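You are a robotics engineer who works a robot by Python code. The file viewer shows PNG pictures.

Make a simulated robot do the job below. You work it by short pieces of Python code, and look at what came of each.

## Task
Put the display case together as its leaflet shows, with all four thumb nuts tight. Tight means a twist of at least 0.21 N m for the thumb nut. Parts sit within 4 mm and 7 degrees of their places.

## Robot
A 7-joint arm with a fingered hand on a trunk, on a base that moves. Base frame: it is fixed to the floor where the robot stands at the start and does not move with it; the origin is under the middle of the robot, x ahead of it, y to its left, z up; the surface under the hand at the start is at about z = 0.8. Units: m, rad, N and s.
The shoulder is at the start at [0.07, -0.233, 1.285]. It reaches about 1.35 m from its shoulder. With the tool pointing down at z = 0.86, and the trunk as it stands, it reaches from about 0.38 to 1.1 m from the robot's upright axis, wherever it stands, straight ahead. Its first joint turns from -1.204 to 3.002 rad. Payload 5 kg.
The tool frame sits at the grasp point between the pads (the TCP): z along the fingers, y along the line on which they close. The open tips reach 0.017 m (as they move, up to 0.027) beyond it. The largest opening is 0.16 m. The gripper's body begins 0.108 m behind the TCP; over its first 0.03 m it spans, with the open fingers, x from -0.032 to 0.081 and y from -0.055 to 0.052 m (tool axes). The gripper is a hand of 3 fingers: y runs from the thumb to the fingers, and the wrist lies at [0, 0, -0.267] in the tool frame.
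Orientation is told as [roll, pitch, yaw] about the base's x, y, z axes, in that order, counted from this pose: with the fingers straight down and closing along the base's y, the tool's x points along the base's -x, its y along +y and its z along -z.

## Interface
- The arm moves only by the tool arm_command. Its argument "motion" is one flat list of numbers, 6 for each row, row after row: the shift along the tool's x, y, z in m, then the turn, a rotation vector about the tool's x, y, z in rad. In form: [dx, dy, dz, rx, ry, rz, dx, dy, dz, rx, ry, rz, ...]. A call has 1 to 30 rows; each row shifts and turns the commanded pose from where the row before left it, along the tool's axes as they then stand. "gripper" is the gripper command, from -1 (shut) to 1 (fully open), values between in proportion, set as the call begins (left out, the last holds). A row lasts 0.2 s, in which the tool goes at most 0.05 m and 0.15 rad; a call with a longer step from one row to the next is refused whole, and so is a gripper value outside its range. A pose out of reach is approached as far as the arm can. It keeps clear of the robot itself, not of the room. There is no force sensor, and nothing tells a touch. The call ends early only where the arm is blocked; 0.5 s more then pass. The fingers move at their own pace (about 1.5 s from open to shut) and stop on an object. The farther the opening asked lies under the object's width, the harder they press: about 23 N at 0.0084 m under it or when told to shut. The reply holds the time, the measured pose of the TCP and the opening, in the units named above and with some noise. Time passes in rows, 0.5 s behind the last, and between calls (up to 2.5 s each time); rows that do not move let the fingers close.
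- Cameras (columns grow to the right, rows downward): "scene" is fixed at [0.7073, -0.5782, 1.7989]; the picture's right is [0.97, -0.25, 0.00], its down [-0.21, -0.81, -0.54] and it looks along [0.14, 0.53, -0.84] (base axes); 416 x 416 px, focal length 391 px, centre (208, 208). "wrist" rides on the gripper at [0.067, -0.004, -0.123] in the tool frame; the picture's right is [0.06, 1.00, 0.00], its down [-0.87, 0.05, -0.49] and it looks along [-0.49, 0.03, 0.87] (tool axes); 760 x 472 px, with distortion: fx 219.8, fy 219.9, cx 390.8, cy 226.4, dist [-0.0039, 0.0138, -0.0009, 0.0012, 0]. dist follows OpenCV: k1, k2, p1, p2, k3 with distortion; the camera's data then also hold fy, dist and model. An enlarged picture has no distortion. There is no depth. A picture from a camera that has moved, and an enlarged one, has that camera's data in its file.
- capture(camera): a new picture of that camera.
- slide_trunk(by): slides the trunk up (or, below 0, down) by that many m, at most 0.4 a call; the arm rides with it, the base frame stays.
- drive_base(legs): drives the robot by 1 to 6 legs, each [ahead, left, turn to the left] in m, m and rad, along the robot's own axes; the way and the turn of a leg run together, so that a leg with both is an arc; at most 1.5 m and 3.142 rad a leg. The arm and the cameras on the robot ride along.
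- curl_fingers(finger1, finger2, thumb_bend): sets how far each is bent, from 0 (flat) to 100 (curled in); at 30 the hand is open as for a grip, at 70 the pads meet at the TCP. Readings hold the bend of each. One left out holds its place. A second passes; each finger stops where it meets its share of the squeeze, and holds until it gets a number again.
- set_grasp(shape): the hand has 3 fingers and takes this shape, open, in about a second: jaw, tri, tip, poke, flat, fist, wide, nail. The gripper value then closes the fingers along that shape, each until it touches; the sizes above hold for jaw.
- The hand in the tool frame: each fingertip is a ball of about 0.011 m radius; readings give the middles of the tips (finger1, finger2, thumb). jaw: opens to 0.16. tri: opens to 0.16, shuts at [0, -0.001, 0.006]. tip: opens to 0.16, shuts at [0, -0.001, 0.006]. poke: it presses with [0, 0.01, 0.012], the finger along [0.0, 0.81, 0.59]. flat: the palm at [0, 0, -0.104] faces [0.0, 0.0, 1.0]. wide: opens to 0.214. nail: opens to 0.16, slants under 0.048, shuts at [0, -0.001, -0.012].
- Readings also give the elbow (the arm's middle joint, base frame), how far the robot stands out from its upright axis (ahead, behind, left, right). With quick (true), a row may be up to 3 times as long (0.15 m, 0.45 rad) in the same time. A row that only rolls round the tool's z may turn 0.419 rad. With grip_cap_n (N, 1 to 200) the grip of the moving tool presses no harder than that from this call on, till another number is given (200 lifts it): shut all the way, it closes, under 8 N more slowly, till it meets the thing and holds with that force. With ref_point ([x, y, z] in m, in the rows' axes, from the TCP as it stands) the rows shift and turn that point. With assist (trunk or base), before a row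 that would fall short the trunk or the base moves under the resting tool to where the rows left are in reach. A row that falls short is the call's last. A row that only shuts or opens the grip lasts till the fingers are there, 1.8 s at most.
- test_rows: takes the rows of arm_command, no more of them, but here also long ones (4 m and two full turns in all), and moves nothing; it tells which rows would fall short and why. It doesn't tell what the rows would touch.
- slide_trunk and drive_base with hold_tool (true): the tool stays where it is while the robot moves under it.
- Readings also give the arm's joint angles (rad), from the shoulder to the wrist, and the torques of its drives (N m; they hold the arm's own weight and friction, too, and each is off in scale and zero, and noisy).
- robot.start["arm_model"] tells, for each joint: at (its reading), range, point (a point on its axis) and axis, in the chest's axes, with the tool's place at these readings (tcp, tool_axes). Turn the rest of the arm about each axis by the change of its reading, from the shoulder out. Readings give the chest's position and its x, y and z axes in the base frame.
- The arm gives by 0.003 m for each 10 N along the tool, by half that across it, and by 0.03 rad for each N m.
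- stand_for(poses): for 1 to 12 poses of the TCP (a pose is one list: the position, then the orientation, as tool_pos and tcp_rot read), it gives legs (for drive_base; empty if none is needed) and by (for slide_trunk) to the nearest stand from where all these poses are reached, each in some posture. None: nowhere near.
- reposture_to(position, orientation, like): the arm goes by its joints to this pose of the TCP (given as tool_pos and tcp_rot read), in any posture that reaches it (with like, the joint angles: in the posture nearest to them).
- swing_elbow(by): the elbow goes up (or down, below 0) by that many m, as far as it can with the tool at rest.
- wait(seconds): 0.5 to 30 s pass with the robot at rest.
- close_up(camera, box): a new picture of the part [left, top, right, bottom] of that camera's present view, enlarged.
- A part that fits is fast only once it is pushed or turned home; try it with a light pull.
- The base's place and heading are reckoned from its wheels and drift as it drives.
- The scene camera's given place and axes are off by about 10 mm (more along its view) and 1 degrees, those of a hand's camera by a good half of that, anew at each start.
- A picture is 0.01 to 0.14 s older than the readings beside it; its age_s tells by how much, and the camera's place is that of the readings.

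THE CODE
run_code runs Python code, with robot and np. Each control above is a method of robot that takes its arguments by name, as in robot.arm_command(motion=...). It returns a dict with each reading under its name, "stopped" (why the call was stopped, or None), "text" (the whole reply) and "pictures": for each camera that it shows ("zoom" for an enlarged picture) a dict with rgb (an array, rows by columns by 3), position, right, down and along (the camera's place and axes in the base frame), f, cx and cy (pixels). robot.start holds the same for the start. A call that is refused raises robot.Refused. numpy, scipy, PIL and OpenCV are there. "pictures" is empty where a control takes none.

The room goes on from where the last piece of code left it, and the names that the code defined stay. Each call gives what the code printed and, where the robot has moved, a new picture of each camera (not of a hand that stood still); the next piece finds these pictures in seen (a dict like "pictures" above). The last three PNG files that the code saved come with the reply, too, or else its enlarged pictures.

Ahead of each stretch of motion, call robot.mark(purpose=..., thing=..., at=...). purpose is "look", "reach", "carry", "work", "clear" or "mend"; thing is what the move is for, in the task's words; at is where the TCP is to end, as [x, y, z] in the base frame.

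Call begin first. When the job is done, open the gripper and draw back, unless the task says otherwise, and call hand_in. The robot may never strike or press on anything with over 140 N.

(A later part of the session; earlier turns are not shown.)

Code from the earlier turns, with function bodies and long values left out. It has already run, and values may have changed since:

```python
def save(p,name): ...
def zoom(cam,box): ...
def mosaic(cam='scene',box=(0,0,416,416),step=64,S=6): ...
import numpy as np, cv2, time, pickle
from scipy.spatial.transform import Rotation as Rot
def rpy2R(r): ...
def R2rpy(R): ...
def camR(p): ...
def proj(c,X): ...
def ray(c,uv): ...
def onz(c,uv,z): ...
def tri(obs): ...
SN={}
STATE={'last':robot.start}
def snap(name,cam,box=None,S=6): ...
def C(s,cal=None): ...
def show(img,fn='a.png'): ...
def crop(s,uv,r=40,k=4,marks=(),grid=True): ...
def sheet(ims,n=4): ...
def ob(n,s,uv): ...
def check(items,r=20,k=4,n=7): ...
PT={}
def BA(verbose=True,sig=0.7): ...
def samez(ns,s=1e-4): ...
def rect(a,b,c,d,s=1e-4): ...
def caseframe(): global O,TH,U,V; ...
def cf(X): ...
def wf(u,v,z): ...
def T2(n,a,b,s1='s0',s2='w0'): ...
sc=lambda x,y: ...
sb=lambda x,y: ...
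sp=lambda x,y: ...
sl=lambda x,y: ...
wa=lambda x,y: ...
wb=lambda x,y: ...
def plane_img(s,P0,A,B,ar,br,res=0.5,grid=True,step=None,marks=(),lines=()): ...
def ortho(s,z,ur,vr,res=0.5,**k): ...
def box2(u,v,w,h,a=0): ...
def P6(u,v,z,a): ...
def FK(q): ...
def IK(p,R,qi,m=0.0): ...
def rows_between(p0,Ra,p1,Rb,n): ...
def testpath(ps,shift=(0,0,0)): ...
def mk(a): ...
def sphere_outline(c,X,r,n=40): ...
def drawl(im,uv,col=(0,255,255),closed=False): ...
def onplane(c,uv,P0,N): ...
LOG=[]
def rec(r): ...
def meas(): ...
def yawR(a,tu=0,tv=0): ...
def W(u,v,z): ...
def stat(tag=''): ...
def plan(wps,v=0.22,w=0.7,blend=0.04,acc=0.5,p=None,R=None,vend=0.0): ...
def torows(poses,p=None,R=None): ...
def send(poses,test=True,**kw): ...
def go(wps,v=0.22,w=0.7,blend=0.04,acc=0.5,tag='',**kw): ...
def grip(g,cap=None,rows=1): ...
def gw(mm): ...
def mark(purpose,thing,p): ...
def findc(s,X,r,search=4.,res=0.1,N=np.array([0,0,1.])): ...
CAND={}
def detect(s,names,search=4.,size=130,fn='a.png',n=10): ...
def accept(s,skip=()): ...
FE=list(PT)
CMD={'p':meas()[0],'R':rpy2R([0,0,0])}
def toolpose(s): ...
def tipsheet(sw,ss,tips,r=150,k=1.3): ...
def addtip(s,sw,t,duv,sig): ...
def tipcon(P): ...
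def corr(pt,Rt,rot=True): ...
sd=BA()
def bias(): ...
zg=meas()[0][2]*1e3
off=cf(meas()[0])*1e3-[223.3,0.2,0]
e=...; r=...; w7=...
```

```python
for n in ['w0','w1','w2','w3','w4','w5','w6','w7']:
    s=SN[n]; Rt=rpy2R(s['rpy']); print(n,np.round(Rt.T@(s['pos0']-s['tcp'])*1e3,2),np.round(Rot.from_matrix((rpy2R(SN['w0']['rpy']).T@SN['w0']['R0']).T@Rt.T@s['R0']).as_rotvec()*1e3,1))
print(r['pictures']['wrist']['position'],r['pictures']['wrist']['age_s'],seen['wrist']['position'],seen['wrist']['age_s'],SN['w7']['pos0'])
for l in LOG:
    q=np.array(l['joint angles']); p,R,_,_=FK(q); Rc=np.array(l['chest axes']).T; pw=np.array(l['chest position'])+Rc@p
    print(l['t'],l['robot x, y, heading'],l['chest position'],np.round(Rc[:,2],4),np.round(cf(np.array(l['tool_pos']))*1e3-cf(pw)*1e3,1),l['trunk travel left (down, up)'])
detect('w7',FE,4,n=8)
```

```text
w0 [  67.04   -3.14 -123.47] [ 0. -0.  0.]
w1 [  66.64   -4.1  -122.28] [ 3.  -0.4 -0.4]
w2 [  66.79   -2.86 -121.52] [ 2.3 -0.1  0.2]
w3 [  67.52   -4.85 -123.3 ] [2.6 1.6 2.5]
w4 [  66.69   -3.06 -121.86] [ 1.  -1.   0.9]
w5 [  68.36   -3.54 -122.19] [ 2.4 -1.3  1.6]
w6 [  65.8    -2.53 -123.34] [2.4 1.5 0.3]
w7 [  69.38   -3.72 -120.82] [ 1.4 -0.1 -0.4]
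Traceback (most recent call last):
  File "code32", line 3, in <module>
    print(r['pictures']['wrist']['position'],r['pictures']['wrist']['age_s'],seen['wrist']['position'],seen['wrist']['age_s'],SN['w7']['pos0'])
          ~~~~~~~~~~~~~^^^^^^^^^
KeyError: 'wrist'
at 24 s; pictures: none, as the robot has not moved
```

```python
print(seen['wrist']['position'],seen['wrist']['age_s'],SN['w7']['pos0'])
for i in range(3):
    z=robot.capture(camera='wrist'); print(z['text'],z['pictures']['wrist']['position'],z['pictures']['wrist']['along'],z['pictures']['wrist']['age_s'])
for l in LOG:
    q=np.array(l['joint angles']); p,R,_,_=FK(q); Rc=np.array(l['chest axes']).T; pw=np.array(l['chest position'])+Rc@p
    print(l['t'],l['robot x, y, heading'],l['chest position'],np.round(Rc[:,2],4),np.round(cf(np.array(l['tool_pos']))*1e3-cf(pw)*1e3,1),l['trunk travel left (down, up)'])
detect('w7',FE,4,n=8)
```

```text
[ 0.7587 -0.1136  0.9892] 0.035 [ 0.7587 -0.1136  0.9892]
taken [ 0.7587 -0.1136  0.9892] [-0.2419  0.4315 -0.8691] 0.035
taken [ 0.7587 -0.1136  0.9892] [-0.2419  0.4315 -0.8691] 0.035
taken [ 0.7587 -0.1136  0.9892] [-0.2419  0.4315 -0.8691] 0.035
1.9 [0.0988, 0.0816, 0.002] [0.1055, 0.0804, 1.2846] [ 0.0049 -0.001   1.    ] [ 4.2  4.  -3.2] [-0.675, 0.265]
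6.3 [0.0985, 0.0814, 0.002] [0.1049, 0.0793, 1.2848] [ 0.0049 -0.0018  1.    ] [ 2.8  4.6 -4.3] [-0.675, 0.265]
7.7 [0.0985, 0.0814, 0.002] [0.105, 0.0791, 1.2848] [ 0.0051 -0.002   1.    ] [ 1.7  2.9 -5.8] [-0.675, 0.265]
8.8 [0.0985, 0.0814, 0.002] [0.1058, 0.0798, 1.2842] [ 0.005  -0.0015  1.    ] [ 3.8  2.3 -2.9] [-0.675, 0.265]
9.8 [0.0985, 0.0814, 0.002] [0.1059, 0.0795, 1.2842] [ 0.0051 -0.0018  1.    ] [ 3.4  2.  -2.7] [-0.675, 0.265]
12.2 [0.0985, 0.0814, 0.002] [0.1045, 0.0787, 1.2846] [ 0.0049 -0.0023  1.    ] [ 1.7  4.6 -3.2] [-0.675, 0.265]
13.1 [0.0985, 0.0814, 0.002] [0.1041, 0.0784, 1.2848] [ 0.0046 -0.0026  1.    ] [ 2.5  4.5 -2.9] [-0.675, 0.265]
14.6 [0.0985, 0.0814, 0.002] [0.104, 0.0784, 1.2847] [ 0.0045 -0.0025  1.    ] [ 3.6  3.6 -2.8] [-0.675, 0.265]
17.7 [0.0985, 0.0814, 0.002] [0.1047, 0.0759, 1.2831] [ 0.0042 -0.0042  1.    ] [ 3.5  3.6 -3.5] [-0.675, 0.265]
19.3 [0.0985, 0.0814, 0.002] [0.1056, 0.0754, 1.2859] [ 0.0044 -0.0044  1.    ] [ 1.8  3.2 -4.2] [-0.675, 0.265]
20.5 [0.0985, 0.0814, 0.002] [0.1057, 0.0755, 1.2859] [ 0.0045 -0.0043  1.    ] [ 1.9  2.3 -4.7] [-0.675, 0.265]
24.0 [0.0985, 0.0814, 0.002] [0.1054, 0.077, 1.2863] [ 0.0045 -0.0033  1.    ] [ 1.1  3.  -2.6] [-0.675, 0.265]
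Traceback (most recent call last):
  File "code33", line 7, in <module>
    detect('w7',FE,4,n=8)
    ~~~~~~^^^^^^^^^^^^^^^
ValueError: max() iterable argument is empty
at 24 s; pictures: none, as the robot has not moved
```

```python
Rw=rpy2R(SN['w7']['rpy'])
for i in range(4):
    r=rec(robot.wait(seconds=0.5)); z=robot.capture(camera='wrist')['pictures']['wrist']
    q=np.array(r['joint angles']); p,R,_,_=FK(q); pw=np.array(r['chest position'])+np.array(r['chest axes']).T@p
    print(r['t'],np.round(cf(np.array(r['tool_pos']))*1e3,1),r['tcp_rot'],'cam',np.round(cf(z['position']-Rw@[0.067,-0.0036,-0.1225])*1e3,1),np.round(z['along'],4),'fk',np.round(cf(pw)*1e3,1),r['joint angles'],r['gripper_width'],r['joint torques'])
print(np.round(cf(SN['w7']['pos0']-Rw@[0.067,-0.0036,-0.1225])*1e3,1))
w8=snap('w8','wrist',(200,0,600,330),S=3)
print(cv2.phaseCorrelate(np.float32(w7['img'][100:400,:,0]),np.float32(w8['img'][100:400,:,0])))
```

```text
24.5 [ 58.1   0.2 868.8] [0.004, -0.005, 2.014] cam [ 60.5   0.2 867.1] [-0.2415  0.4322 -0.8688] fk [ 57.   -2.8 871.2] [1.874, 0.569, -2.112, 2.117, -1.124, 0.031, -0.527] 0.1162 [49.38, -5.04, 24.51, -5.59, -0.33, -0.27, -0.36]
25.0 [ 59.1   0.8 868.1] [0.004, -0.005, 2.014] cam [ 59.1   0.1 867.7] [-0.2399  0.4311 -0.8698] fk [ 56.4  -2.8 870.6] [1.873, 0.567, -2.112, 2.117, -1.124, 0.03, -0.529] 0.1162 [47.56, -3.58, 24.91, -5.91, -0.22, -0.48, -0.34]
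25.5 [ 59.    0.7 868.2] [0.004, -0.005, 2.014] cam [ 59.    0.  867.8] [-0.2398  0.4311 -0.8698] fk [ 56.3  -2.9 870.6] [1.873, 0.567, -2.112, 2.117, -1.124, 0.03, -0.529] 0.1162 [47.19, -4.68, 25.15, -6.89, -0.35, 0.01, -0.24]
26.0 [ 59.    0.7 868.2] [0.004, -0.005, 2.014] cam [ 59.    0.  867.8] [-0.2398  0.4312 -0.8698] fk [ 56.3  -2.9 870.6] [1.873, 0.567, -2.112, 2.117, -1.124, 0.03, -0.529] 0.1162 [48.27, -3.95, 24.5, -8.32, -0.32, -0.25, -0.48]
[ 60.2   0.1 866.9]
((0.9823774295145995, 0.25448981590372455), 0.802466640218099)
at 26 s; pictures: scene, wrist, 275_zoom.png, 276_zoom.png, 277_zoom.png
```

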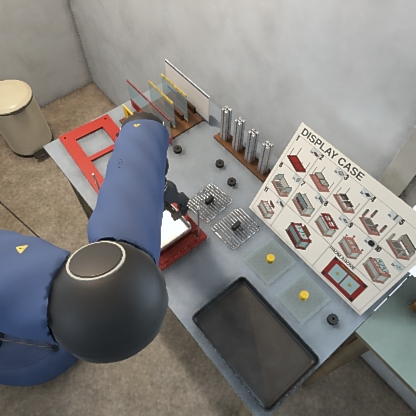

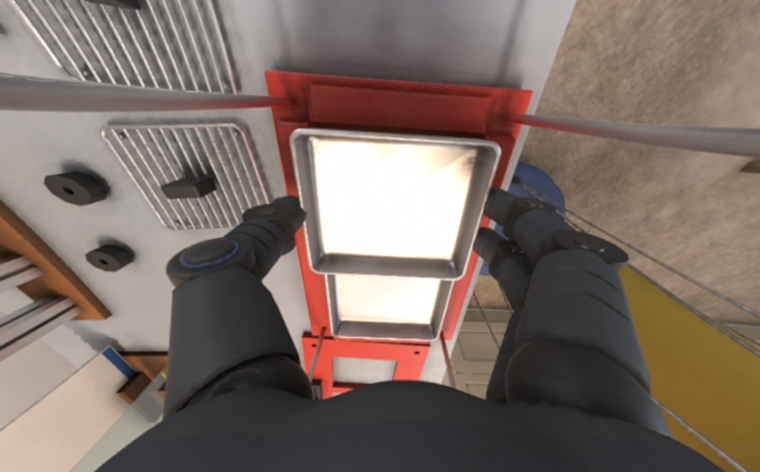

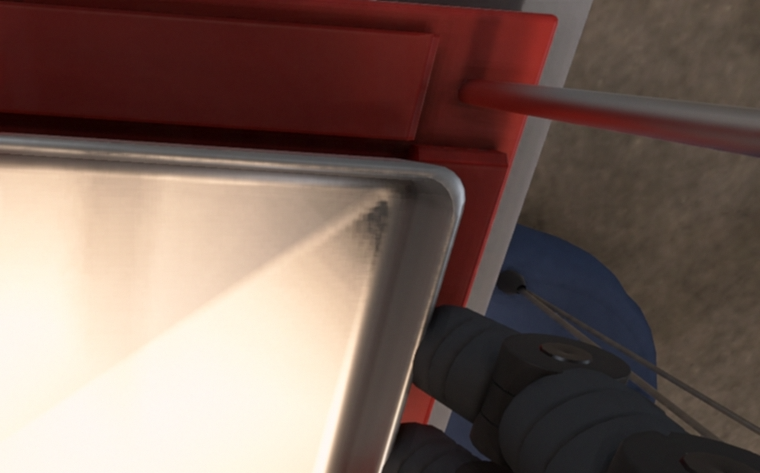

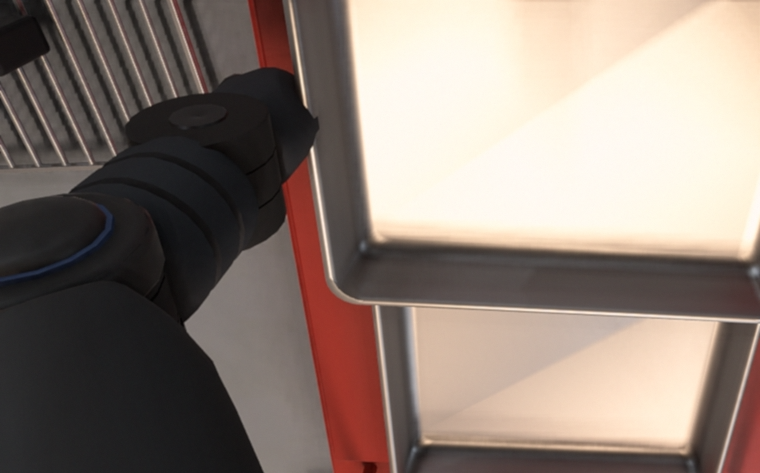

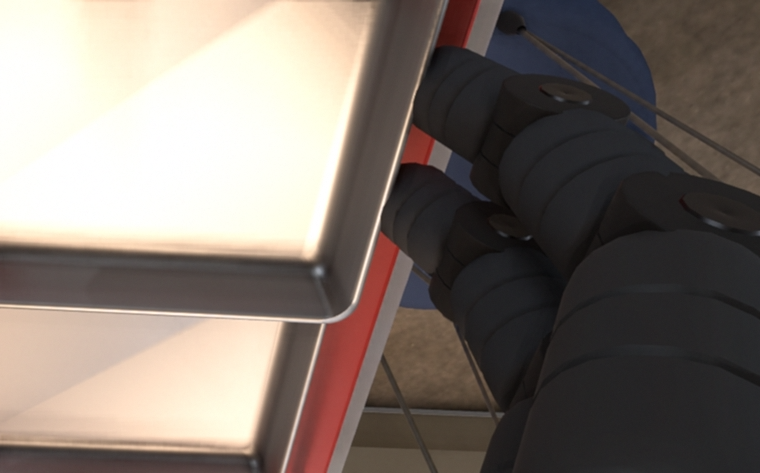

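```python
ws=[n for n in SN if SN[n]['cam']=='wrist']
TC=np.array([0.067,-0.0036,-0.1226]); RC=Rot.from_matrix([rpy2R(SN[n]['rpy']).T@SN[n]['R0'] for n in ws]).mean().as_matrix(); print(RC)
def fuse(tcp,rpy,cpos,cR):
    R=Rot.from_matrix([rpy2R(rpy),cR@RC.T]).mean(weights=[1,1.3]).as_matrix()
    return 0.55*np.asarray(tcp)+0.45*(cpos-R@TC),R
def fixsnap(s):
    if s['cam']!='wrist' or 'raw' in s: return s
    s['raw']=(s['tcp'],s['rpy'],s['pos0'],s['R0']); p,R=fuse(*s['raw'])
    s['tcp']=p; s['rpy']=R2rpy(R); s['pos0']=p+R@TC; s['R0']=R@RC; return s
for n in ws: fixsnap(SN[n])
snap0=snap
def snap(*a,**k): return fixsnap(snap0(*a,**k))
def fm():
    z=robot.capture(camera='wrist')['pictures']['wrist']; r=STATE['last']
    return fuse(r['tool_pos'],r['tcp_rot'],np.array(z['position']),camR(z))
def bias(): return fm()[0]-CMD['p']
POSESIG=[.0005]*3+[.001]*3
sd=BA(); caseframe(); print(O,np.degrees(TH),PT['rFL'],sd['rFL'])
p,R=fm(); print(cf(p)*1e3)
d=W(56.6,-0.7,0)-p; d[2]=0
r=go([(CMD['p']+d+[0,0,-0.008],None),(CMD['p']+d+[0,0,0.8435-p[2]],None)],v=0.04,blend=0.005)
print(r['joint torques']); show(np.zeros((8,8,3),np.uint8))
```

```text
[[ 0.0627 -0.8693 -0.4902]
 [ 0.998   0.0552  0.0298]
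 [ 0.0011 -0.4911  0.8711]]
cost 26.4 n 222 102
scene [  4.4849  -0.2794   0.6481 -27.6397   7.4895  -6.6569] sd [1.9 1.4 1.5 1.2 1.4 1.8]
wrist [-2.0766  0.7195 -9.6795 -2.5039  0.0441  0.3758] sd [0.5 0.6 1.1 0.8 1.2 1.8]
s0 n 16 rms 0.33 worst hBR 0.8 []
w0 n 15 rms 0.90 worst hBL 1.9 [ 0.   0.4  0.8  0.2  1.2 -0.3]
w2 n 10 rms 0.26 worst hBR 0.6 [ 0.4 -0.1 -0.2 -0.  -0.6 -0.1]
w1 n 11 rms 0.62 worst hBR 1.5 [ 0.2 -0.1  0.4 -0.3  0.1  0.1]
w6 n 3 rms 0.09 worst hFR 0.1 [-0.1  0.2 -0.1 -0.1 -0.1  0.1]
w5 n 2 rms 0.38 worst hFR 0.5 [ 0.3 -0.1 -0.1  0.1  0.3 -0.2]
w3 n 3 rms 0.31 worst n2 0.4 [-0.1 -0.2 -0.7  0.1 -0.1  0.1]
w4 n 3 rms 0.37 worst hBR 0.5 [-0.3  0.4  0.8 -0.1 -0.3  0. ]
[ 0.7005 -0.      0.    ] 25.310798802532194 [0.5793 0.0809 0.9727] [0.0004 0.0007 0.0012]
[ 58.9865   0.1773 867.9967]
 t27.1 tcp [ 56.4  -2.2 847. ] a 90.25 zdir(u,v) [ -3. -10.] | err [-3.  -0.9  4.1] [-10.    3.    1.5] | w 115.5 q [ 1.84  0.56 -2.12  2.1  -1.12  0.   -0.53]
[41.82, -4.64, 19.76, -3.47, 0.37, -0.24, -0.34]
at 27 s; pictures: scene, wrist, a.png
```

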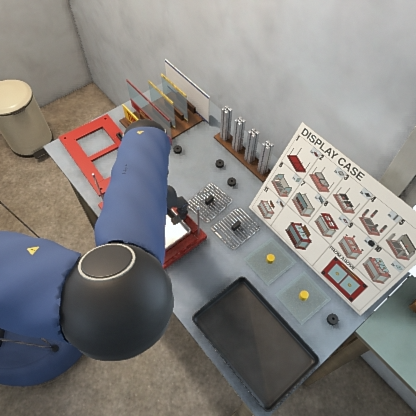

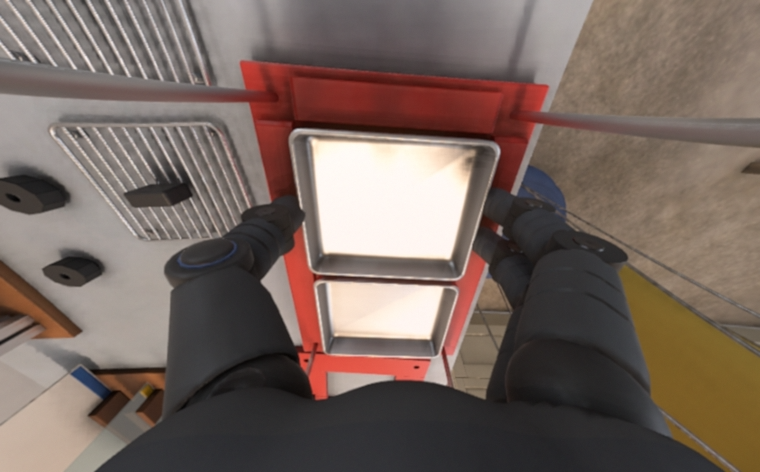

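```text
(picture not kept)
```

```python
w9=snap('w9','wrist',(30,100,300,300),S=4)
show(np.vstack([sheet([ortho(s,z,(0,110),(105,225),0.3) for s in ('s0','w0','w9')]+[ortho('s0',z,(120,230),(105,225),0.3)],4) for z in (808,828)]))
```

```text
at 27 s; pictures: a.png
```

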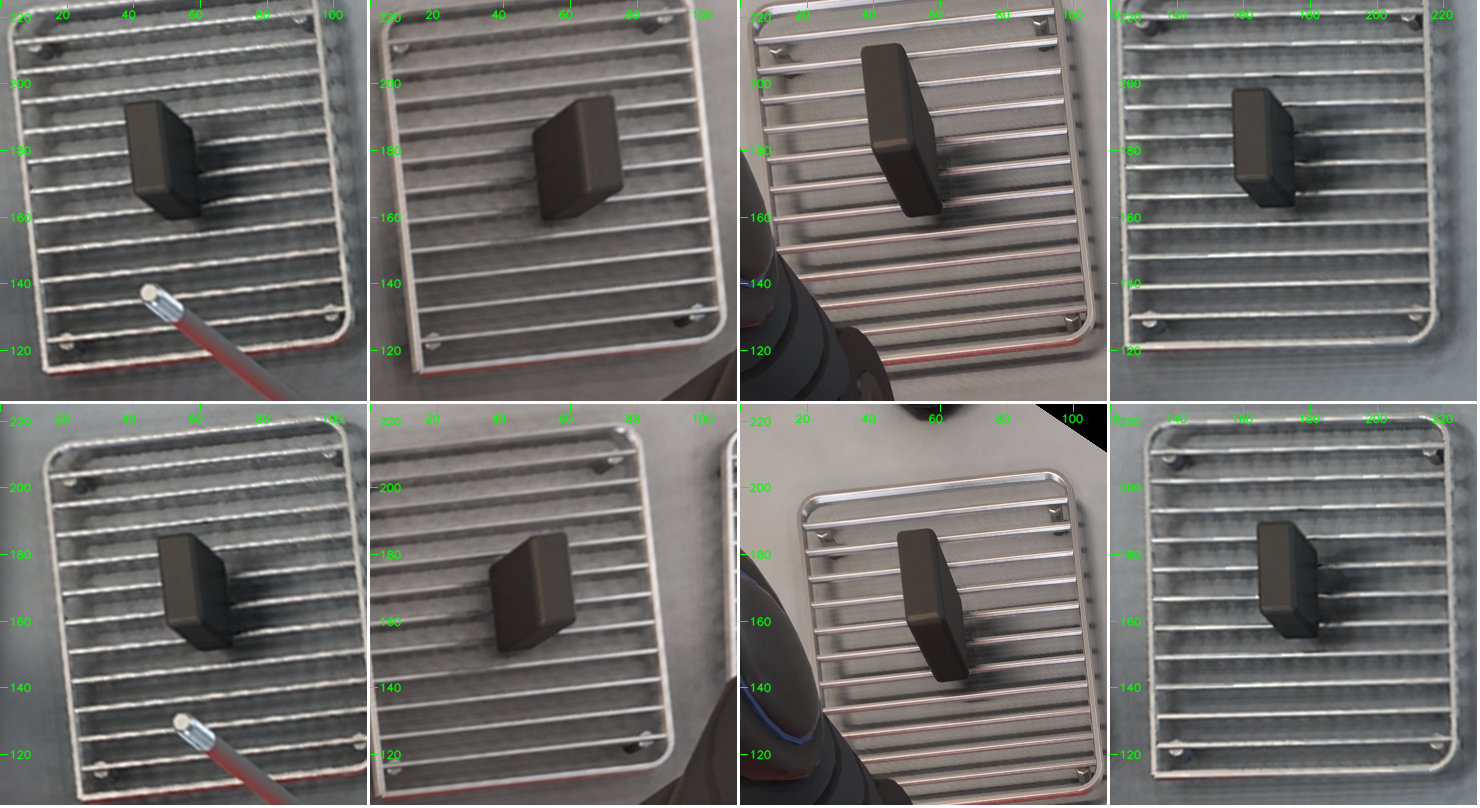

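```python
def release(g,up,tag='rel',first=0.003,dwell=2,v=0.2):
    p=CMD['p']+[0,0,first]
    poses=[(p,CMD['R'])]*dwell+plan([(p+[0,0,up-first],None)],v=v,p=p)
    r=send(poses,gripper=g); stat(tag); return r
mark('clear','second pan',W(57,-1,885))
release(gw(137),0.045)
mark('reach','first rack',W(54.5,173,827.5))
e=np.array([0,0,0.0005])-2.6e-3*U
r=go([(W(50,5,965)-e,yawR(80)),(W(54.5,173,965)-e,yawR(5.7)),(W(54.5,173,875)-e,None,0.15)],v=0.22,w=0.72,blend=0.04,gripper=gw(34))
print(r['fingertips'])
w10=snap('w10','wrist',(150,0,650,330),S=3)
a=detect('w10',FE,3,n=8)
p,R=fm(); print(cf(p)*1e3)
show(sheet([ortho('w10',828.5,(10,100),(130,215),0.2,lines=[box2(54.5,173,11,27,5.7)]),ortho('w10',807.5,(0,110),(105,235),0.3,lines=[box2(54.5,173,92,108,5.7)])],2),'b.png')
```

```text
rel t28.5 tcp [ 57.9  -1.3 886.7] a 90.14 zdir(u,v) [-4. -1.] | err [-1.5  0.  -1.2] [-1.   4.  -0.5] | w 136.5 q [ 1.9   0.57 -2.1   2.13 -1.14  0.06 -0.52]
 t31.9 tcp [ 56.3 172.7 873.5] a 5.46 zdir(u,v) [-4.2  1.6] | err [-0.8 -0.3 -1. ] [ 1.6  4.2 -4.2] | w 35.2 q [ 1.82  0.38 -2.05  1.7  -1.16  0.18  0.76]
[[0.0145, 0.0277, 0.0064], [-0.0145, 0.0287, 0.0077], [-0.0001, -0.0297, 0.0049]]
[ 57.1281 172.5749 873.8822]
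at 32 s; pictures: scene, wrist, a.png, b.png
```

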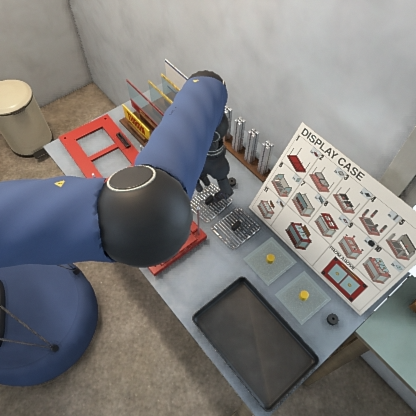

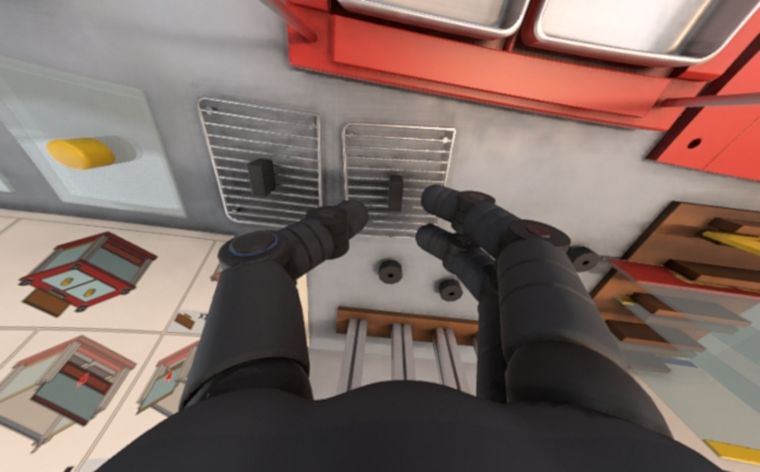

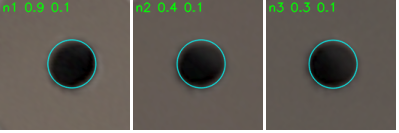

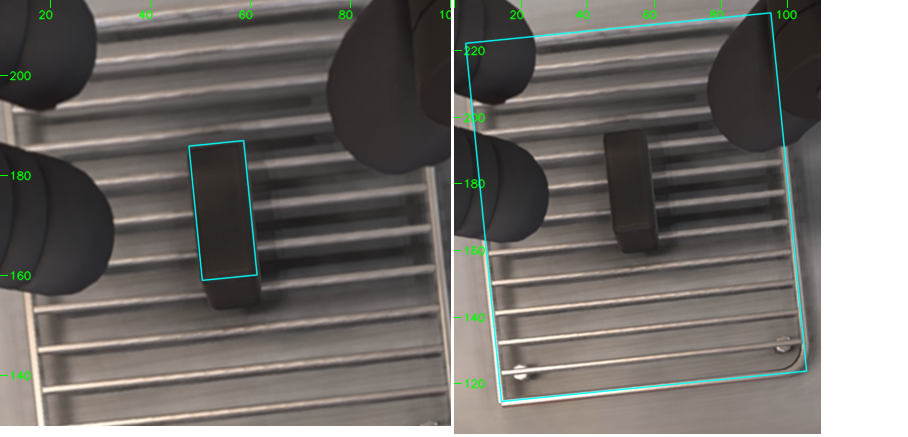

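```python
accept('w10')
e=bias()
r=go([(W(54.5,173,828.3)-e,None)],v=0.1)
r=grip(-1,cap=15); p,R=fm(); print(cf(p)*1e3); zg=p[2]*1e3
if 4<r['gripper_width']*1e3<14:
    mark('carry','first rack',W(-57.3,-1.8,850))
    e=bias()
    r=go([(W(54.5,173,900)-e,None,0.12),(W(-57.3,-1.8,900)-e,yawR(0.2)),(W(-57.3,-1.8,880)-e,None,0.1)],v=0.2,blend=0.03)
    w11=snap('w11','wrist',(230,30,560,300),S=3)
    p,R=fm(); print(cf(p)*1e3); z=p[2]*1e3-(zg-807.5)
    show(sheet([ortho('w11',z,(-125,10),(-80,80),0.3,lines=[box2(-57.3,-1.8,92,108)]),ortho('w11',842.5,(-125,10),(-80,80),0.3,lines=[box2(-57.3,-1.8,106,123)])],3),'b.png')
```

```text
t33.0 tcp [ 51.8 172.4 828.4] a 5.57 zdir(u,v) [-4.2  1.6] | err [-2.7 -1.  -0.5] [ 1.6  4.2 -2.2] | w 35.2 q [ 1.76  0.37 -2.06  1.68 -1.13  0.13  0.76]
grip t35.0 tcp [ 53.8 172.9 828.7] a 5.57 zdir(u,v) [-6.4  3.4] | err [-0.7 -0.5 -0.2] [ 3.4  6.4 -2.2] | w 8.3 q [ 1.76  0.37 -2.06  1.68 -1.13  0.12  0.76]
  tips [[14.7, 12.3, 6.7], [-14.9, 11.8, 6.6], [-0.3, -16.7, 4.0]] [69.0, 69.0, 67.0]
[ 53.406  172.8414 828.5387]
 t37.4 tcp [-57.5  -0.3 880.6] a 0.24 zdir(u,v) [-5. -3.] | err [-1.2  1.   0.2] [-3.   5.   0.7] | w 8.0 q [ 1.82  0.4  -1.98  2.17 -1.19  0.02  1.27]
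[-58.0165  -0.2955 880.2403]
at 37 s; pictures: scene, wrist, b.png
```

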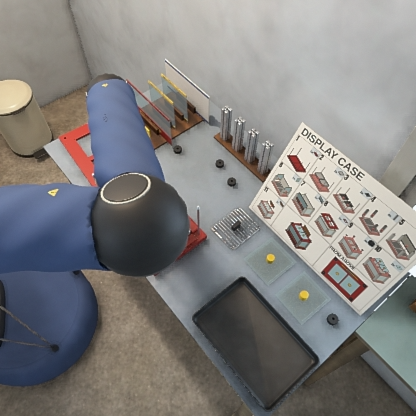

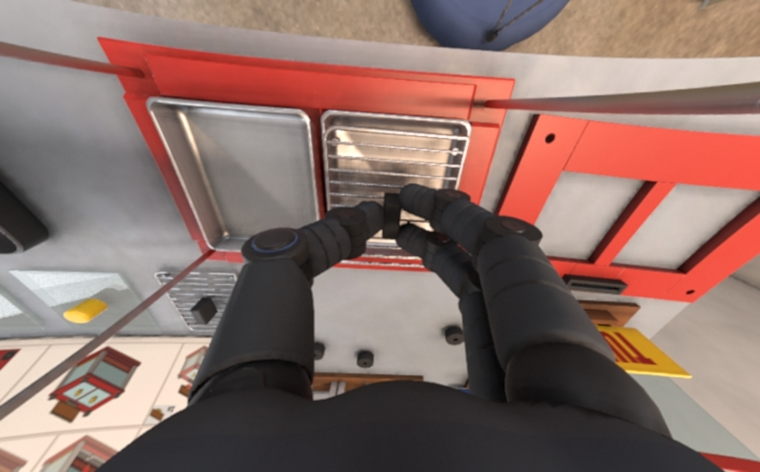

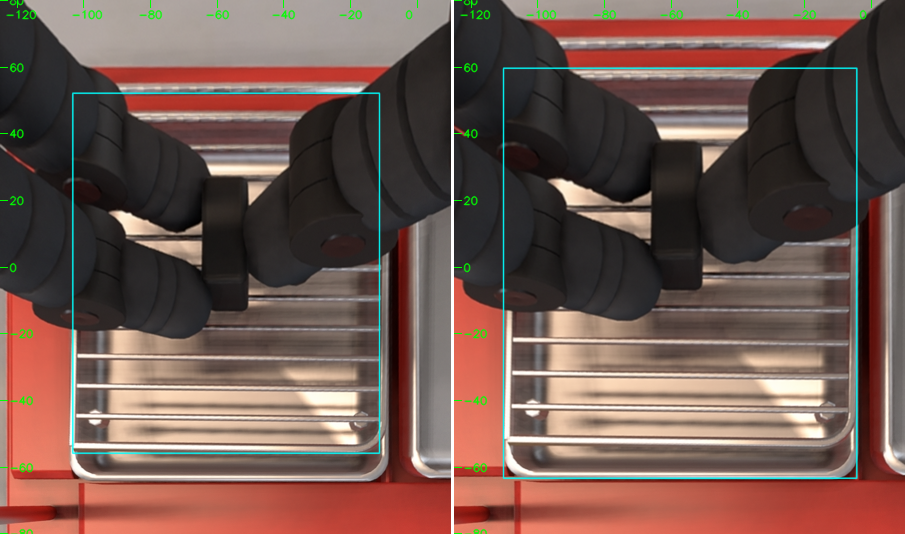

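```python
detect('w11',['n2','n3','hFR'],3,fn=None); 
p,R=fm(); d=W(-58,-1.4,0)-p; d[2]=0
r=go([(CMD['p']+d+[0,0,-0.008],None),(CMD['p']+d+[0,0,0.8495-p[2]],None)],v=0.06,blend=0.005); print(r['joint torques'],cf(fm()[0])*1e3)
mark('clear','first rack',W(-58,-1,900))
r=rec(robot.arm_command(motion=[0.]*6,gripper=gw(34),grip_cap_n=200)); stat()
mark('reach','second rack',W(169.7,176.5,828.3))
e=np.array([0,0,-0.0003])-1.5e-3*U
r=go([(W(-58,-1.4,905)-e,None),(W(40,180,905)-e,None),(W(169.7,176.5,905)-e,yawR(0.7)),(W(169.7,176.5,868)-e,None,0.12)],v=0.22,blend=[0.03,0.06,0.025])
w12=snap('w12','wrist',(230,30,760,300),S=3)
p,R=fm(); print(cf(p)*1e3)
show(sheet([ortho('w12',828.5,(130,210),(135,215),0.25,lines=[box2(169.7,176.5,11,27,0.6)]),ortho('w12',807.5,(115,225),(105,235),0.3,lines=[box2(169.7,176.5,92,108,0.6)])],2),'b.png')
```

```text
t38.6 tcp [-59.2  -4.9 852.4] a 0.36 zdir(u,v) [-3. -0.] | err [-3.  -2.6  2.8] [-0.   3.   2.8] | w 8.1 q [ 1.78  0.4  -2.    2.16 -1.18 -0.02  1.27]
[43.0, -2.57, 20.31, -5.78, 0.04, -0.45, -0.27] [-58.6186  -4.1133 852.7676]
 t40.1 tcp [-59.1  -3.2 851.1] a 0.36 zdir(u,v) [-4. -0.] | err [-2.8 -0.8  1.5] [-0.   4.   2.8] | w 36.8 q [ 1.78  0.4  -2.    2.16 -1.18 -0.03  1.26]
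 t43.0 tcp [170.1 173.2 869.7] a 0.82 zdir(u,v) [-2. -0.] | err [-1.1 -3.3  1.4] [-0.  2.  2.] | w 33.6 q [ 1.82  0.48 -2.09  1.61 -1.16  0.2   0.65]
[170.5126 173.8728 869.6332]
at 43 s; pictures: scene, wrist, b.png
```

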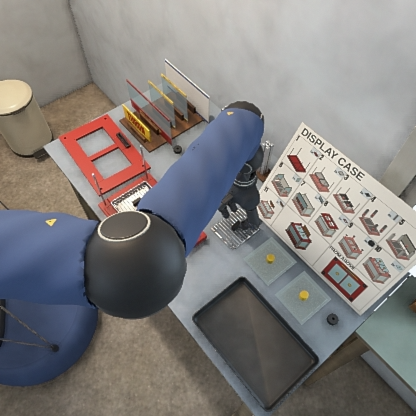

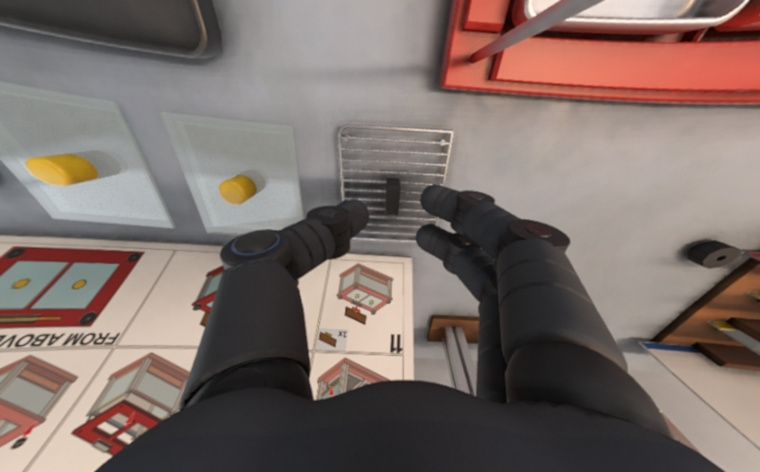

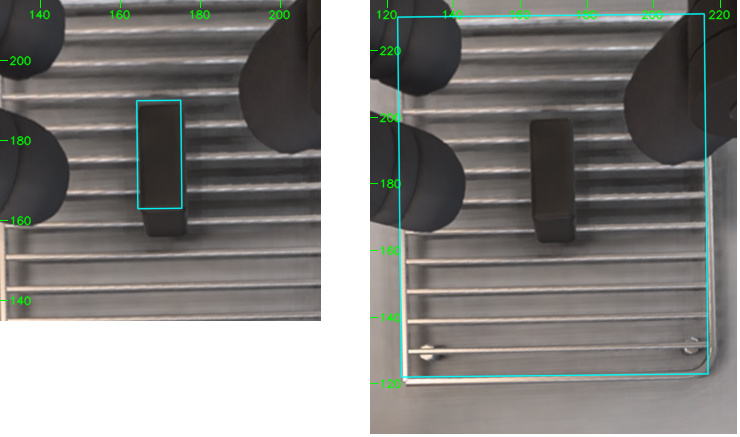

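```python
e=bias()
r=go([(W(170.8,175.6,828.3)-e,None)],v=0.1)
r=grip(-1,cap=15); p,R=fm(); print(cf(p)*1e3); zg=p[2]*1e3
if 4<r['gripper_width']*1e3<14:
    mark('carry','second rack',W(58,0,852))
    e=bias()
    r=go([(W(170.8,175.6,900)-e,None,0.12),(W(35,175,900)-e,None),(W(40,30,900)-e,None),(W(58,-0.5,893)-e,yawR(0.0)),(W(58,-0.5,880)-e,None,0.1)],v=0.2,blend=[0.03,0.06,0.03,0.01])
    w13=snap('w13','wrist',(230,30,700,300),S=3)
    p,R=fm(); print(cf(p)*1e3); z=p[2]*1e3-(zg-807.5)
    show(sheet([ortho('w13',z,(-10,125),(-80,80),0.3,lines=[box2(58,-0.5,92,108)]),ortho('w13',842.5,(-10,125),(-80,80),0.3,lines=[box2(58,-0.5,106,123)]),ortho('w13',831,(-125,10),(-80,80),0.3,lines=[box2(-57.5,-1.5,92,108)])],3),'b.png')
```

```text
t44.1 tcp [169.4 178.1 828.6] a 0.82 zdir(u,v) [-2.  2.] | err [-2.1 -0.1  1.6] [2. 2. 2.] | w 33.7 q [ 1.77  0.47 -2.11  1.58 -1.12  0.17  0.65]
grip t44.8 tcp [169.7 177.9 828.6] a 0.82 zdir(u,v) [-2.  2.] | err [-1.8 -0.3  1.6] [2. 2. 2.] | w 19.5 q [ 1.77  0.47 -2.11  1.58 -1.12  0.17  0.65]
  tips [[14.8, 19.6, 6.2], [-14.4, 20.7, 6.3], [-0.4, -21.9, 5.6]] [65.0, 65.0, 65.0]
[169.4433 177.2981 828.6654]
at 45 s; pictures: scene, wrist
```

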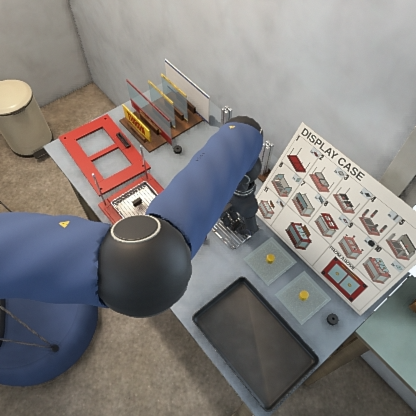

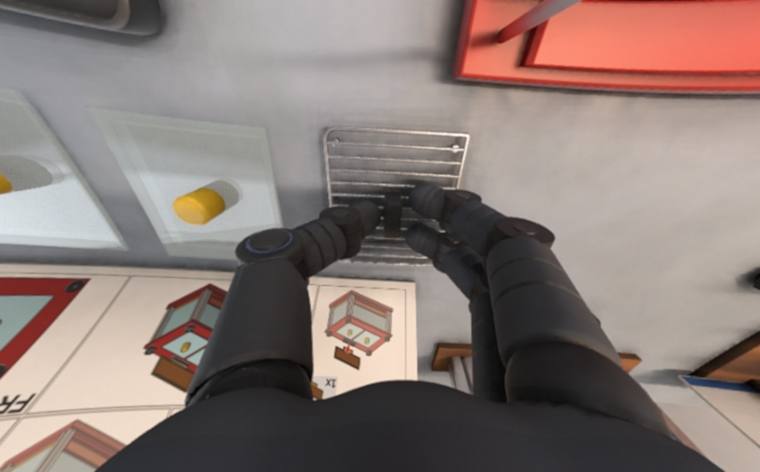

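```python
r=grip(-1,rows=2); p,R=fm(); print(cf(p)*1e3); zg=p[2]*1e3
if 4<r['gripper_width']*1e3<14:
    mark('carry','second rack',W(58,0,852))
    e=bias()
    r=go([(W(170,177,900)-e,None,0.12),(W(35,175,900)-e,None),(W(40,30,900)-e,None),(W(58,0,893)-e,yawR(0.0)),(W(58,0,880)-e,None,0.1)],v=0.2,blend=[0.03,0.06,0.03,0.01])
    w13=snap('w13','wrist',(230,30,700,300),S=3)
    p,R=fm(); print(cf(p)*1e3); z=p[2]*1e3-(zg-807.5)
    show(sheet([ortho('w13',z,(-10,125),(-80,80),0.3,lines=[box2(58,-0.5,92,108)]),ortho('w13',842.5,(-10,125),(-80,80),0.3,lines=[box2(58,-0.5,106,123)]),ortho('w13',831,(-125,10),(-80,80),0.3,lines=[box2(-57.5,-1.5,92,108)])],3),'b.png')
```

```text
grip t45.9 tcp [169.  177.5 828.1] a 0.82 zdir(u,v) [-2. -0.] | err [-2.5 -0.7  1.1] [-0.  2.  2.] | w 9.1 q [ 1.77  0.47 -2.11  1.58 -1.12  0.17  0.65]
  tips [[14.8, 12.7, 6.3], [-14.8, 14.2, 6.0], [0.3, -15.3, 4.2]] [69.0, 69.0, 67.0]
[169.4433 176.9262 827.9813]
 t48.8 tcp [ 56.    2.  879.4] a 0.07 zdir(u,v) [ 1. -2.] | err [-4.   0.7  0.4] [-2.  -1.   1.2] | w 9.1 q [ 1.85  0.58 -2.04  2.12 -1.19  0.04  1.05]
[ 56.7136   1.7531 879.7508]
at 49 s; pictures: scene, wrist, b.png
```

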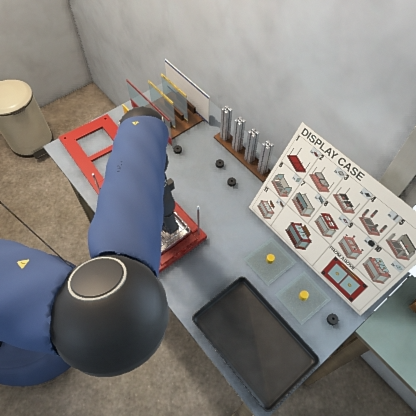

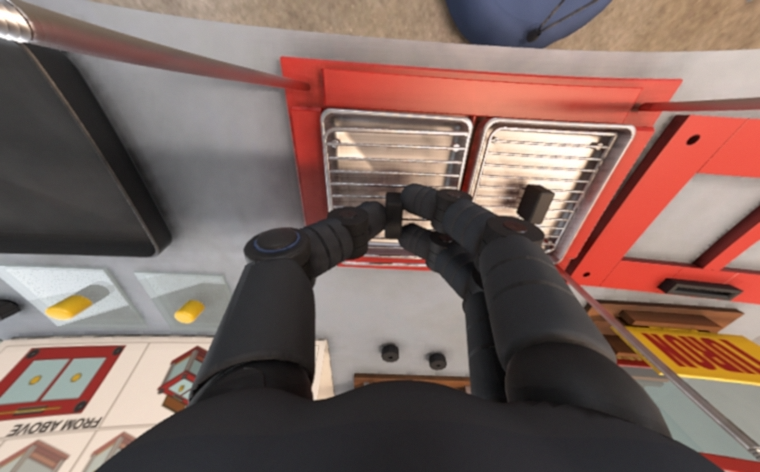

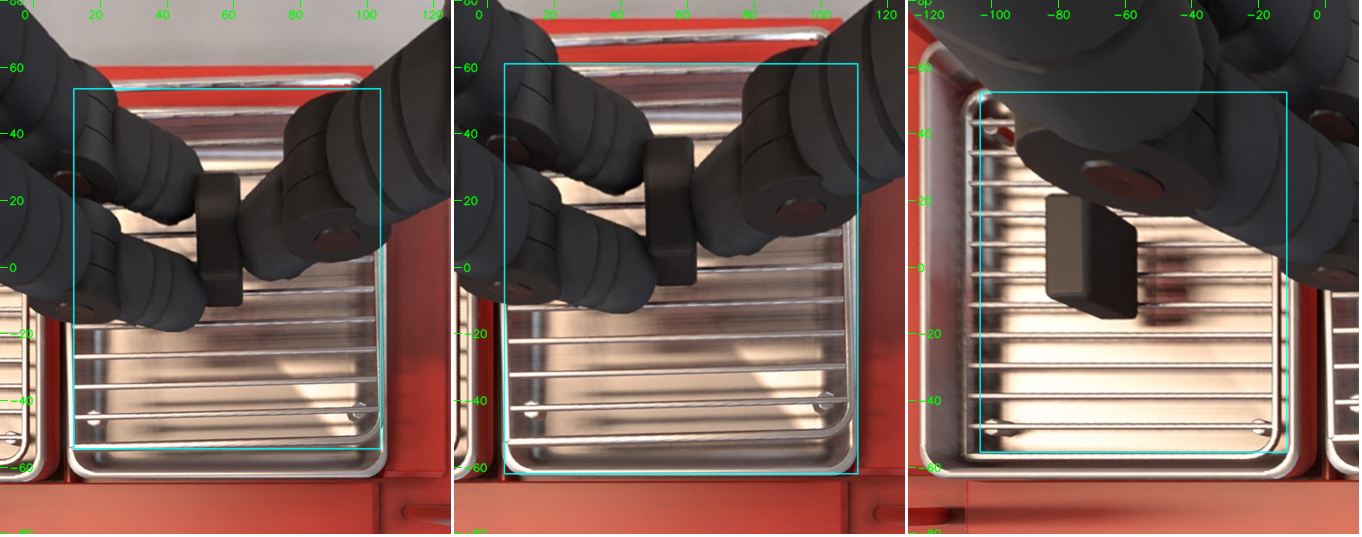

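```python
detect('w13',['n2','n3'],3,fn=None); accept('w13'); detect('w11',['n2','n3'],3,fn=None); accept('w11')
p,R=fm(); d=W(57.0,0.0,0)-p; d[2]=0
Rn=Rot.from_rotvec([0,0,-np.radians(1.0)]).as_matrix()@CMD['R']
r=go([(CMD['p']+d+[0,0,-0.008],Rn),(CMD['p']+d+[0,0,0.852-p[2]],None)],v=0.06,blend=0.005); print(r['joint torques'],cf(fm()[0])*1e3)
w14=snap('w14','wrist',(230,30,740,300),S=3)
show(sheet([ortho('w14',831.5,(-10,125),(-80,80),0.3,lines=[box2(57.7,-1,92,108)]),ortho('w14',842.5,(-125,125),(-80,80),0.3,lines=[box2(57.7,-1,106,123),box2(-57.5,-1.5,106,123)]),ortho('w14',831.5,(-125,10),(-80,80),0.3,lines=[box2(-57.5,-1.5,92,108)])],3),'b.png')
```

```text
Traceback (most recent call last):
  File "code42", line 1, in <module>
    detect('w13',['n2','n3'],3,fn=None); accept('w13'); detect('w11',['n2','n3'],3,fn=None); accept('w11')
    ~~~~~~^^^^^^^^^^^^^^^^^^^^^^^^^^^^^
ValueError: max() iterable argument is empty
at 49 s; pictures: none, as the robot has not moved
```

```python
p,R=fm(); d=W(57.0,0.0,0)-p; d[2]=0
Rn=Rot.from_rotvec([0,0,-np.radians(1.0)]).as_matrix()@CMD['R']
r=go([(CMD['p']+d+[0,0,-0.008],Rn),(CMD['p']+d+[0,0,0.852-p[2]],None)],v=0.06,blend=0.005); print(r['joint torques'],cf(fm()[0])*1e3)
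w14=snap('w14','wrist',(230,30,740,300),S=3)
show(sheet([ortho('w14',831.5,(-10,125),(-80,80),0.3,lines=[box2(57.7,-1,92,108)]),ortho('w14',842.5,(-125,125),(-80,80),0.3,lines=[box2(57.7,-1,106,123),box2(-57.5,-1.5,106,123)]),ortho('w14',831.5,(-125,10),(-80,80),0.3,lines=[box2(-57.5,-1.5,92,108)])],3)[:,:],'b.png')
_sheet=sheet
def hcat(ims):
    h=max(i.shape[0] for i in ims); return np.hstack([np.pad(i,((0,h-i.shape[0]),(0,3),(0,0)),constant_values=255) for i in ims])
def vcat(ims):
    w=max(i.shape[1] for i in ims); return np.vstack([np.pad(i,((0,3),(0,w-i.shape[1]),(0,0)),constant_values=255) for i in ims])
def sheet(ims,n=4): return vcat([hcat(ims[i:i+n]) for i in range(0,len(ims),n)]) if ims else np.zeros((8,8,3),np.uint8)
show(hcat([ortho('w14',831.5,(-125,125),(-80,80),0.3,lines=[box2(57.7,-1,92,108),box2(-57.5,-1.5,92,108)]),ortho('w14',842.5,(-125,125),(-80,80),0.3,lines=[box2(57.7,-1,106,123),box2(-57.5,-1.5,106,123)])]),'b.png')
```

```text
t49.8 tcp [ 57.5  -0.4 851.8] a -0.90 zdir(u,v) [-4.   0.1] | err [-2.8  0.   0.6] [0.1 4.  1.7] | w 9.2 q [ 1.82  0.58 -2.06  2.11 -1.17  0.    1.05]
[43.77, -2.64, 20.66, -5.67, -0.55, -0.03, -0.49] [ 57.9615  -1.0336 851.9946]
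at 50 s; pictures: scene, wrist, b.png
```

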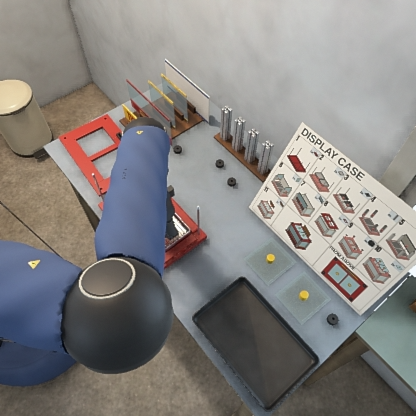

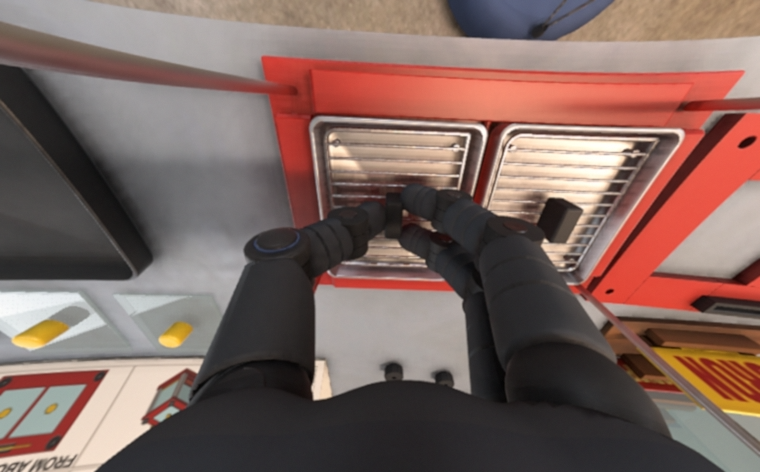

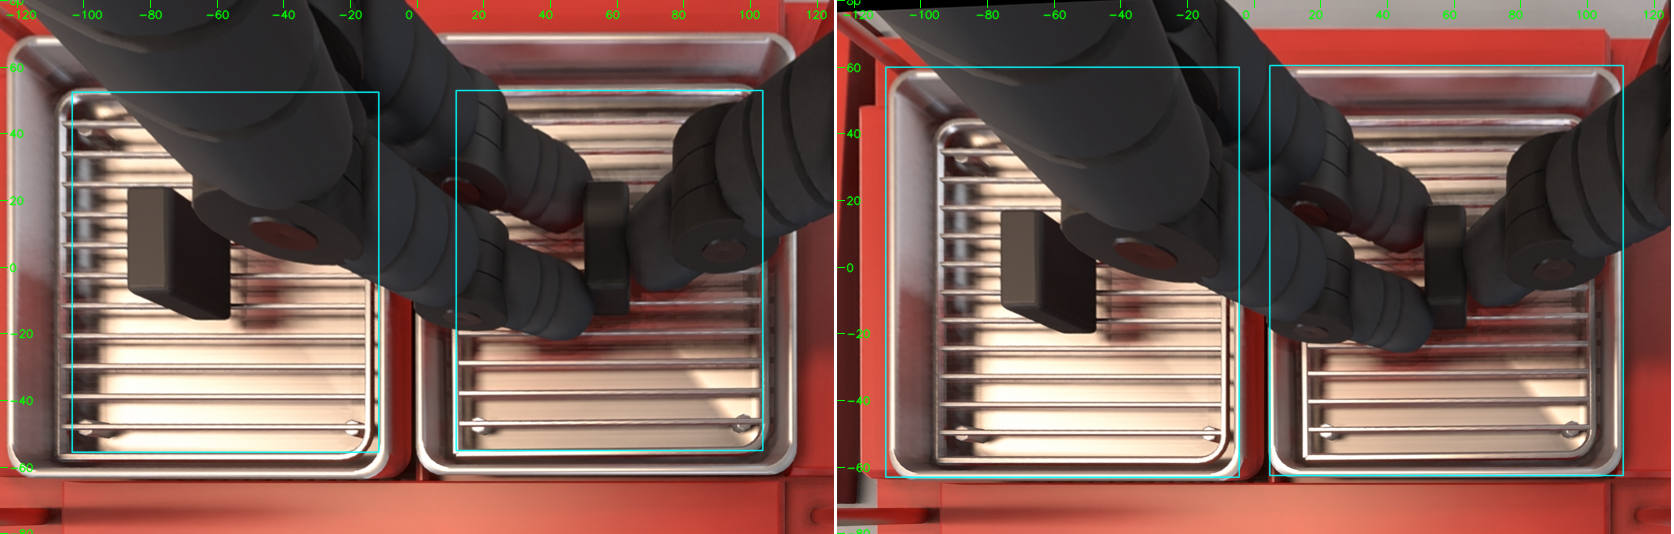

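```python
mark('clear','second rack',W(58,0,900))
r=rec(robot.arm_command(motion=[0.]*12,gripper=gw(42),grip_cap_n=200)); stat()
pp=cf(PT['p1'])*1e3; print(pp)
mark('reach','first post',W(pp[0],pp[1],925))
EB=-2.0e-3*U-0.5e-3*V+[0,0,0.0005]
r=go([(W(58,0,1000)-EB,None),(W(pp[0],pp[1],1020)-EB,yawR(90)),(W(pp[0],pp[1],972)-EB,None,0.12)],v=0.25,w=0.72,blend=[0.07,0.03])
w15=snap('w15','wrist',(150,0,650,330),S=4)
a=detect('w15',FE,3,n=8)
p,R=fm(); print(cf(p)*1e3,r['fingertips'])
show(ortho('w15',pp[2],(pp[0]-22,pp[0]+82),(pp[1]-22,pp[1]+22),0.1,lines=[box2(pp[0],pp[1],26,26),box2(pp[0]+60,pp[1],26,26)]),'b.png')
```

```text
t51.5 tcp [ 58.5  -0.8 850.3] a -0.90 zdir(u,v) [-4.  -1.9] | err [-1.9 -0.3 -0.9] [-1.9  4.   1.7] | w 32.0 q [ 1.82  0.58 -2.06  2.11 -1.16  0.    1.05]
[-107.9221  374.9078  937.8693]
 t56.0 tcp [-109.9  376.9  970.8] a 90.03 zdir(u,v) [-2. -3.] | err [-3.9  1.4 -0.7] [-3.   2.   0.4] | w 41.8 q [ 1.93 -0.13 -2.2   1.12 -1.09  0.61 -0.72]
[-110.2305  376.5381  971.3287] [[0.0158, 0.0322, 0.0061], [-0.0148, 0.0311, 0.0059], [0.0, -0.0325, 0.0052]]
at 56 s; pictures: scene, wrist, a.png, b.png
```

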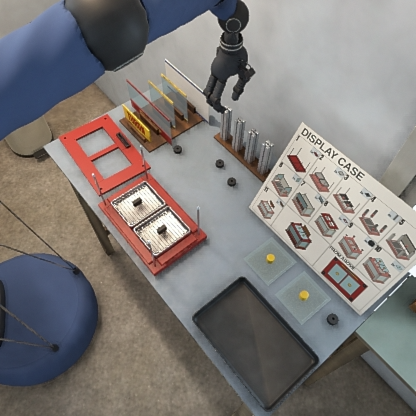

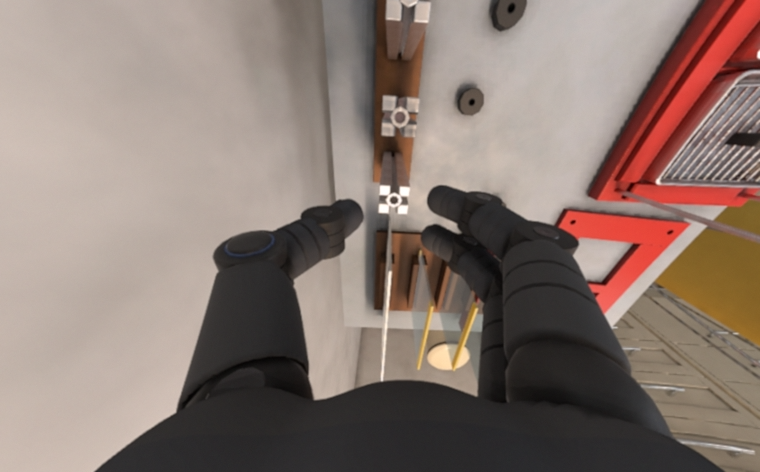

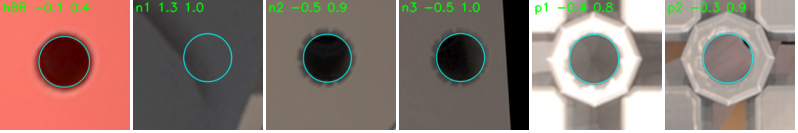

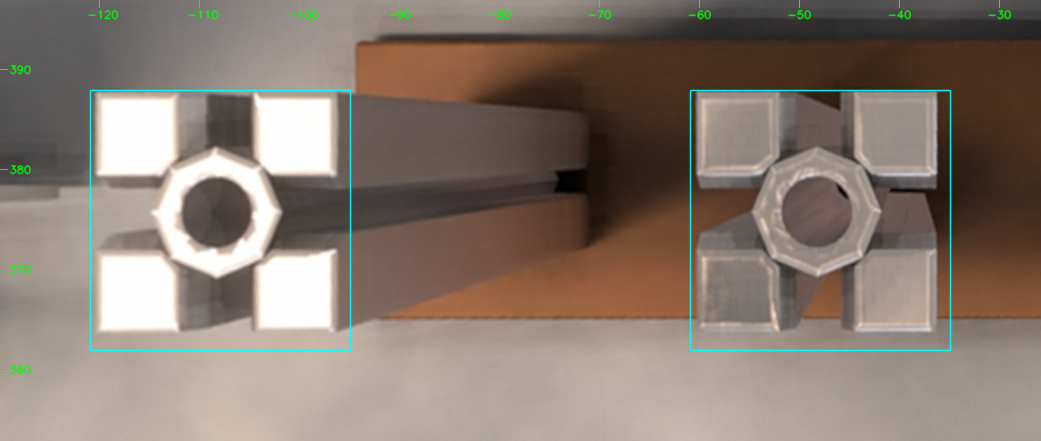

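```python
accept('w15',['n1'])
s2=snap('s2','scene',(90,140,215,280))
a=detect('s2',['rFL','rBL','rFR','rBR'],3,fn=None)
show(vcat([a,hcat([ortho('s2',831.5,(-125,125),(-80,80),0.35,lines=[box2(57.5,0,92,108),box2(-57.5,0,92,108)]),ortho('s2',843,(-125,125),(-80,80),0.35,lines=[box2(57.5,0,106,123),box2(-57.5,0,106,123)])])]),'a.png')
e=bias()
r=go([(W(-108.3,375.2,955)-e,None),(W(-108.3,375.2,924)-e,None)],v=0.08,blend=0.01)
w16=snap('w16','wrist',(330,60,460,260),S=4)
b=detect('w16',['p1','p2'],3,fn='b.png'); p,R=fm(); print(cf(p)*1e3,[np.round(R.T@(onz(C('w16'),CAND['w16'][n],PT[n][2])-p)*1e3,1) for n in CAND['w16']])
```

```text
t57.9 tcp [-105.3  372.8  927.4] a 90.03 zdir(u,v) [-2. -1.] | err [-1.3 -1.3  3.2] [-1.   2.   0.4] | w 41.8 q [ 1.88 -0.13 -2.21  1.13 -1.06  0.56 -0.71]
[-105.4524  373.0461  927.5669] [array([ -2.2,  -2.3, -10.3]), array([ 58.1,  -2.4, -10.4])]
at 58 s; pictures: scene, wrist, a.png, b.png
```

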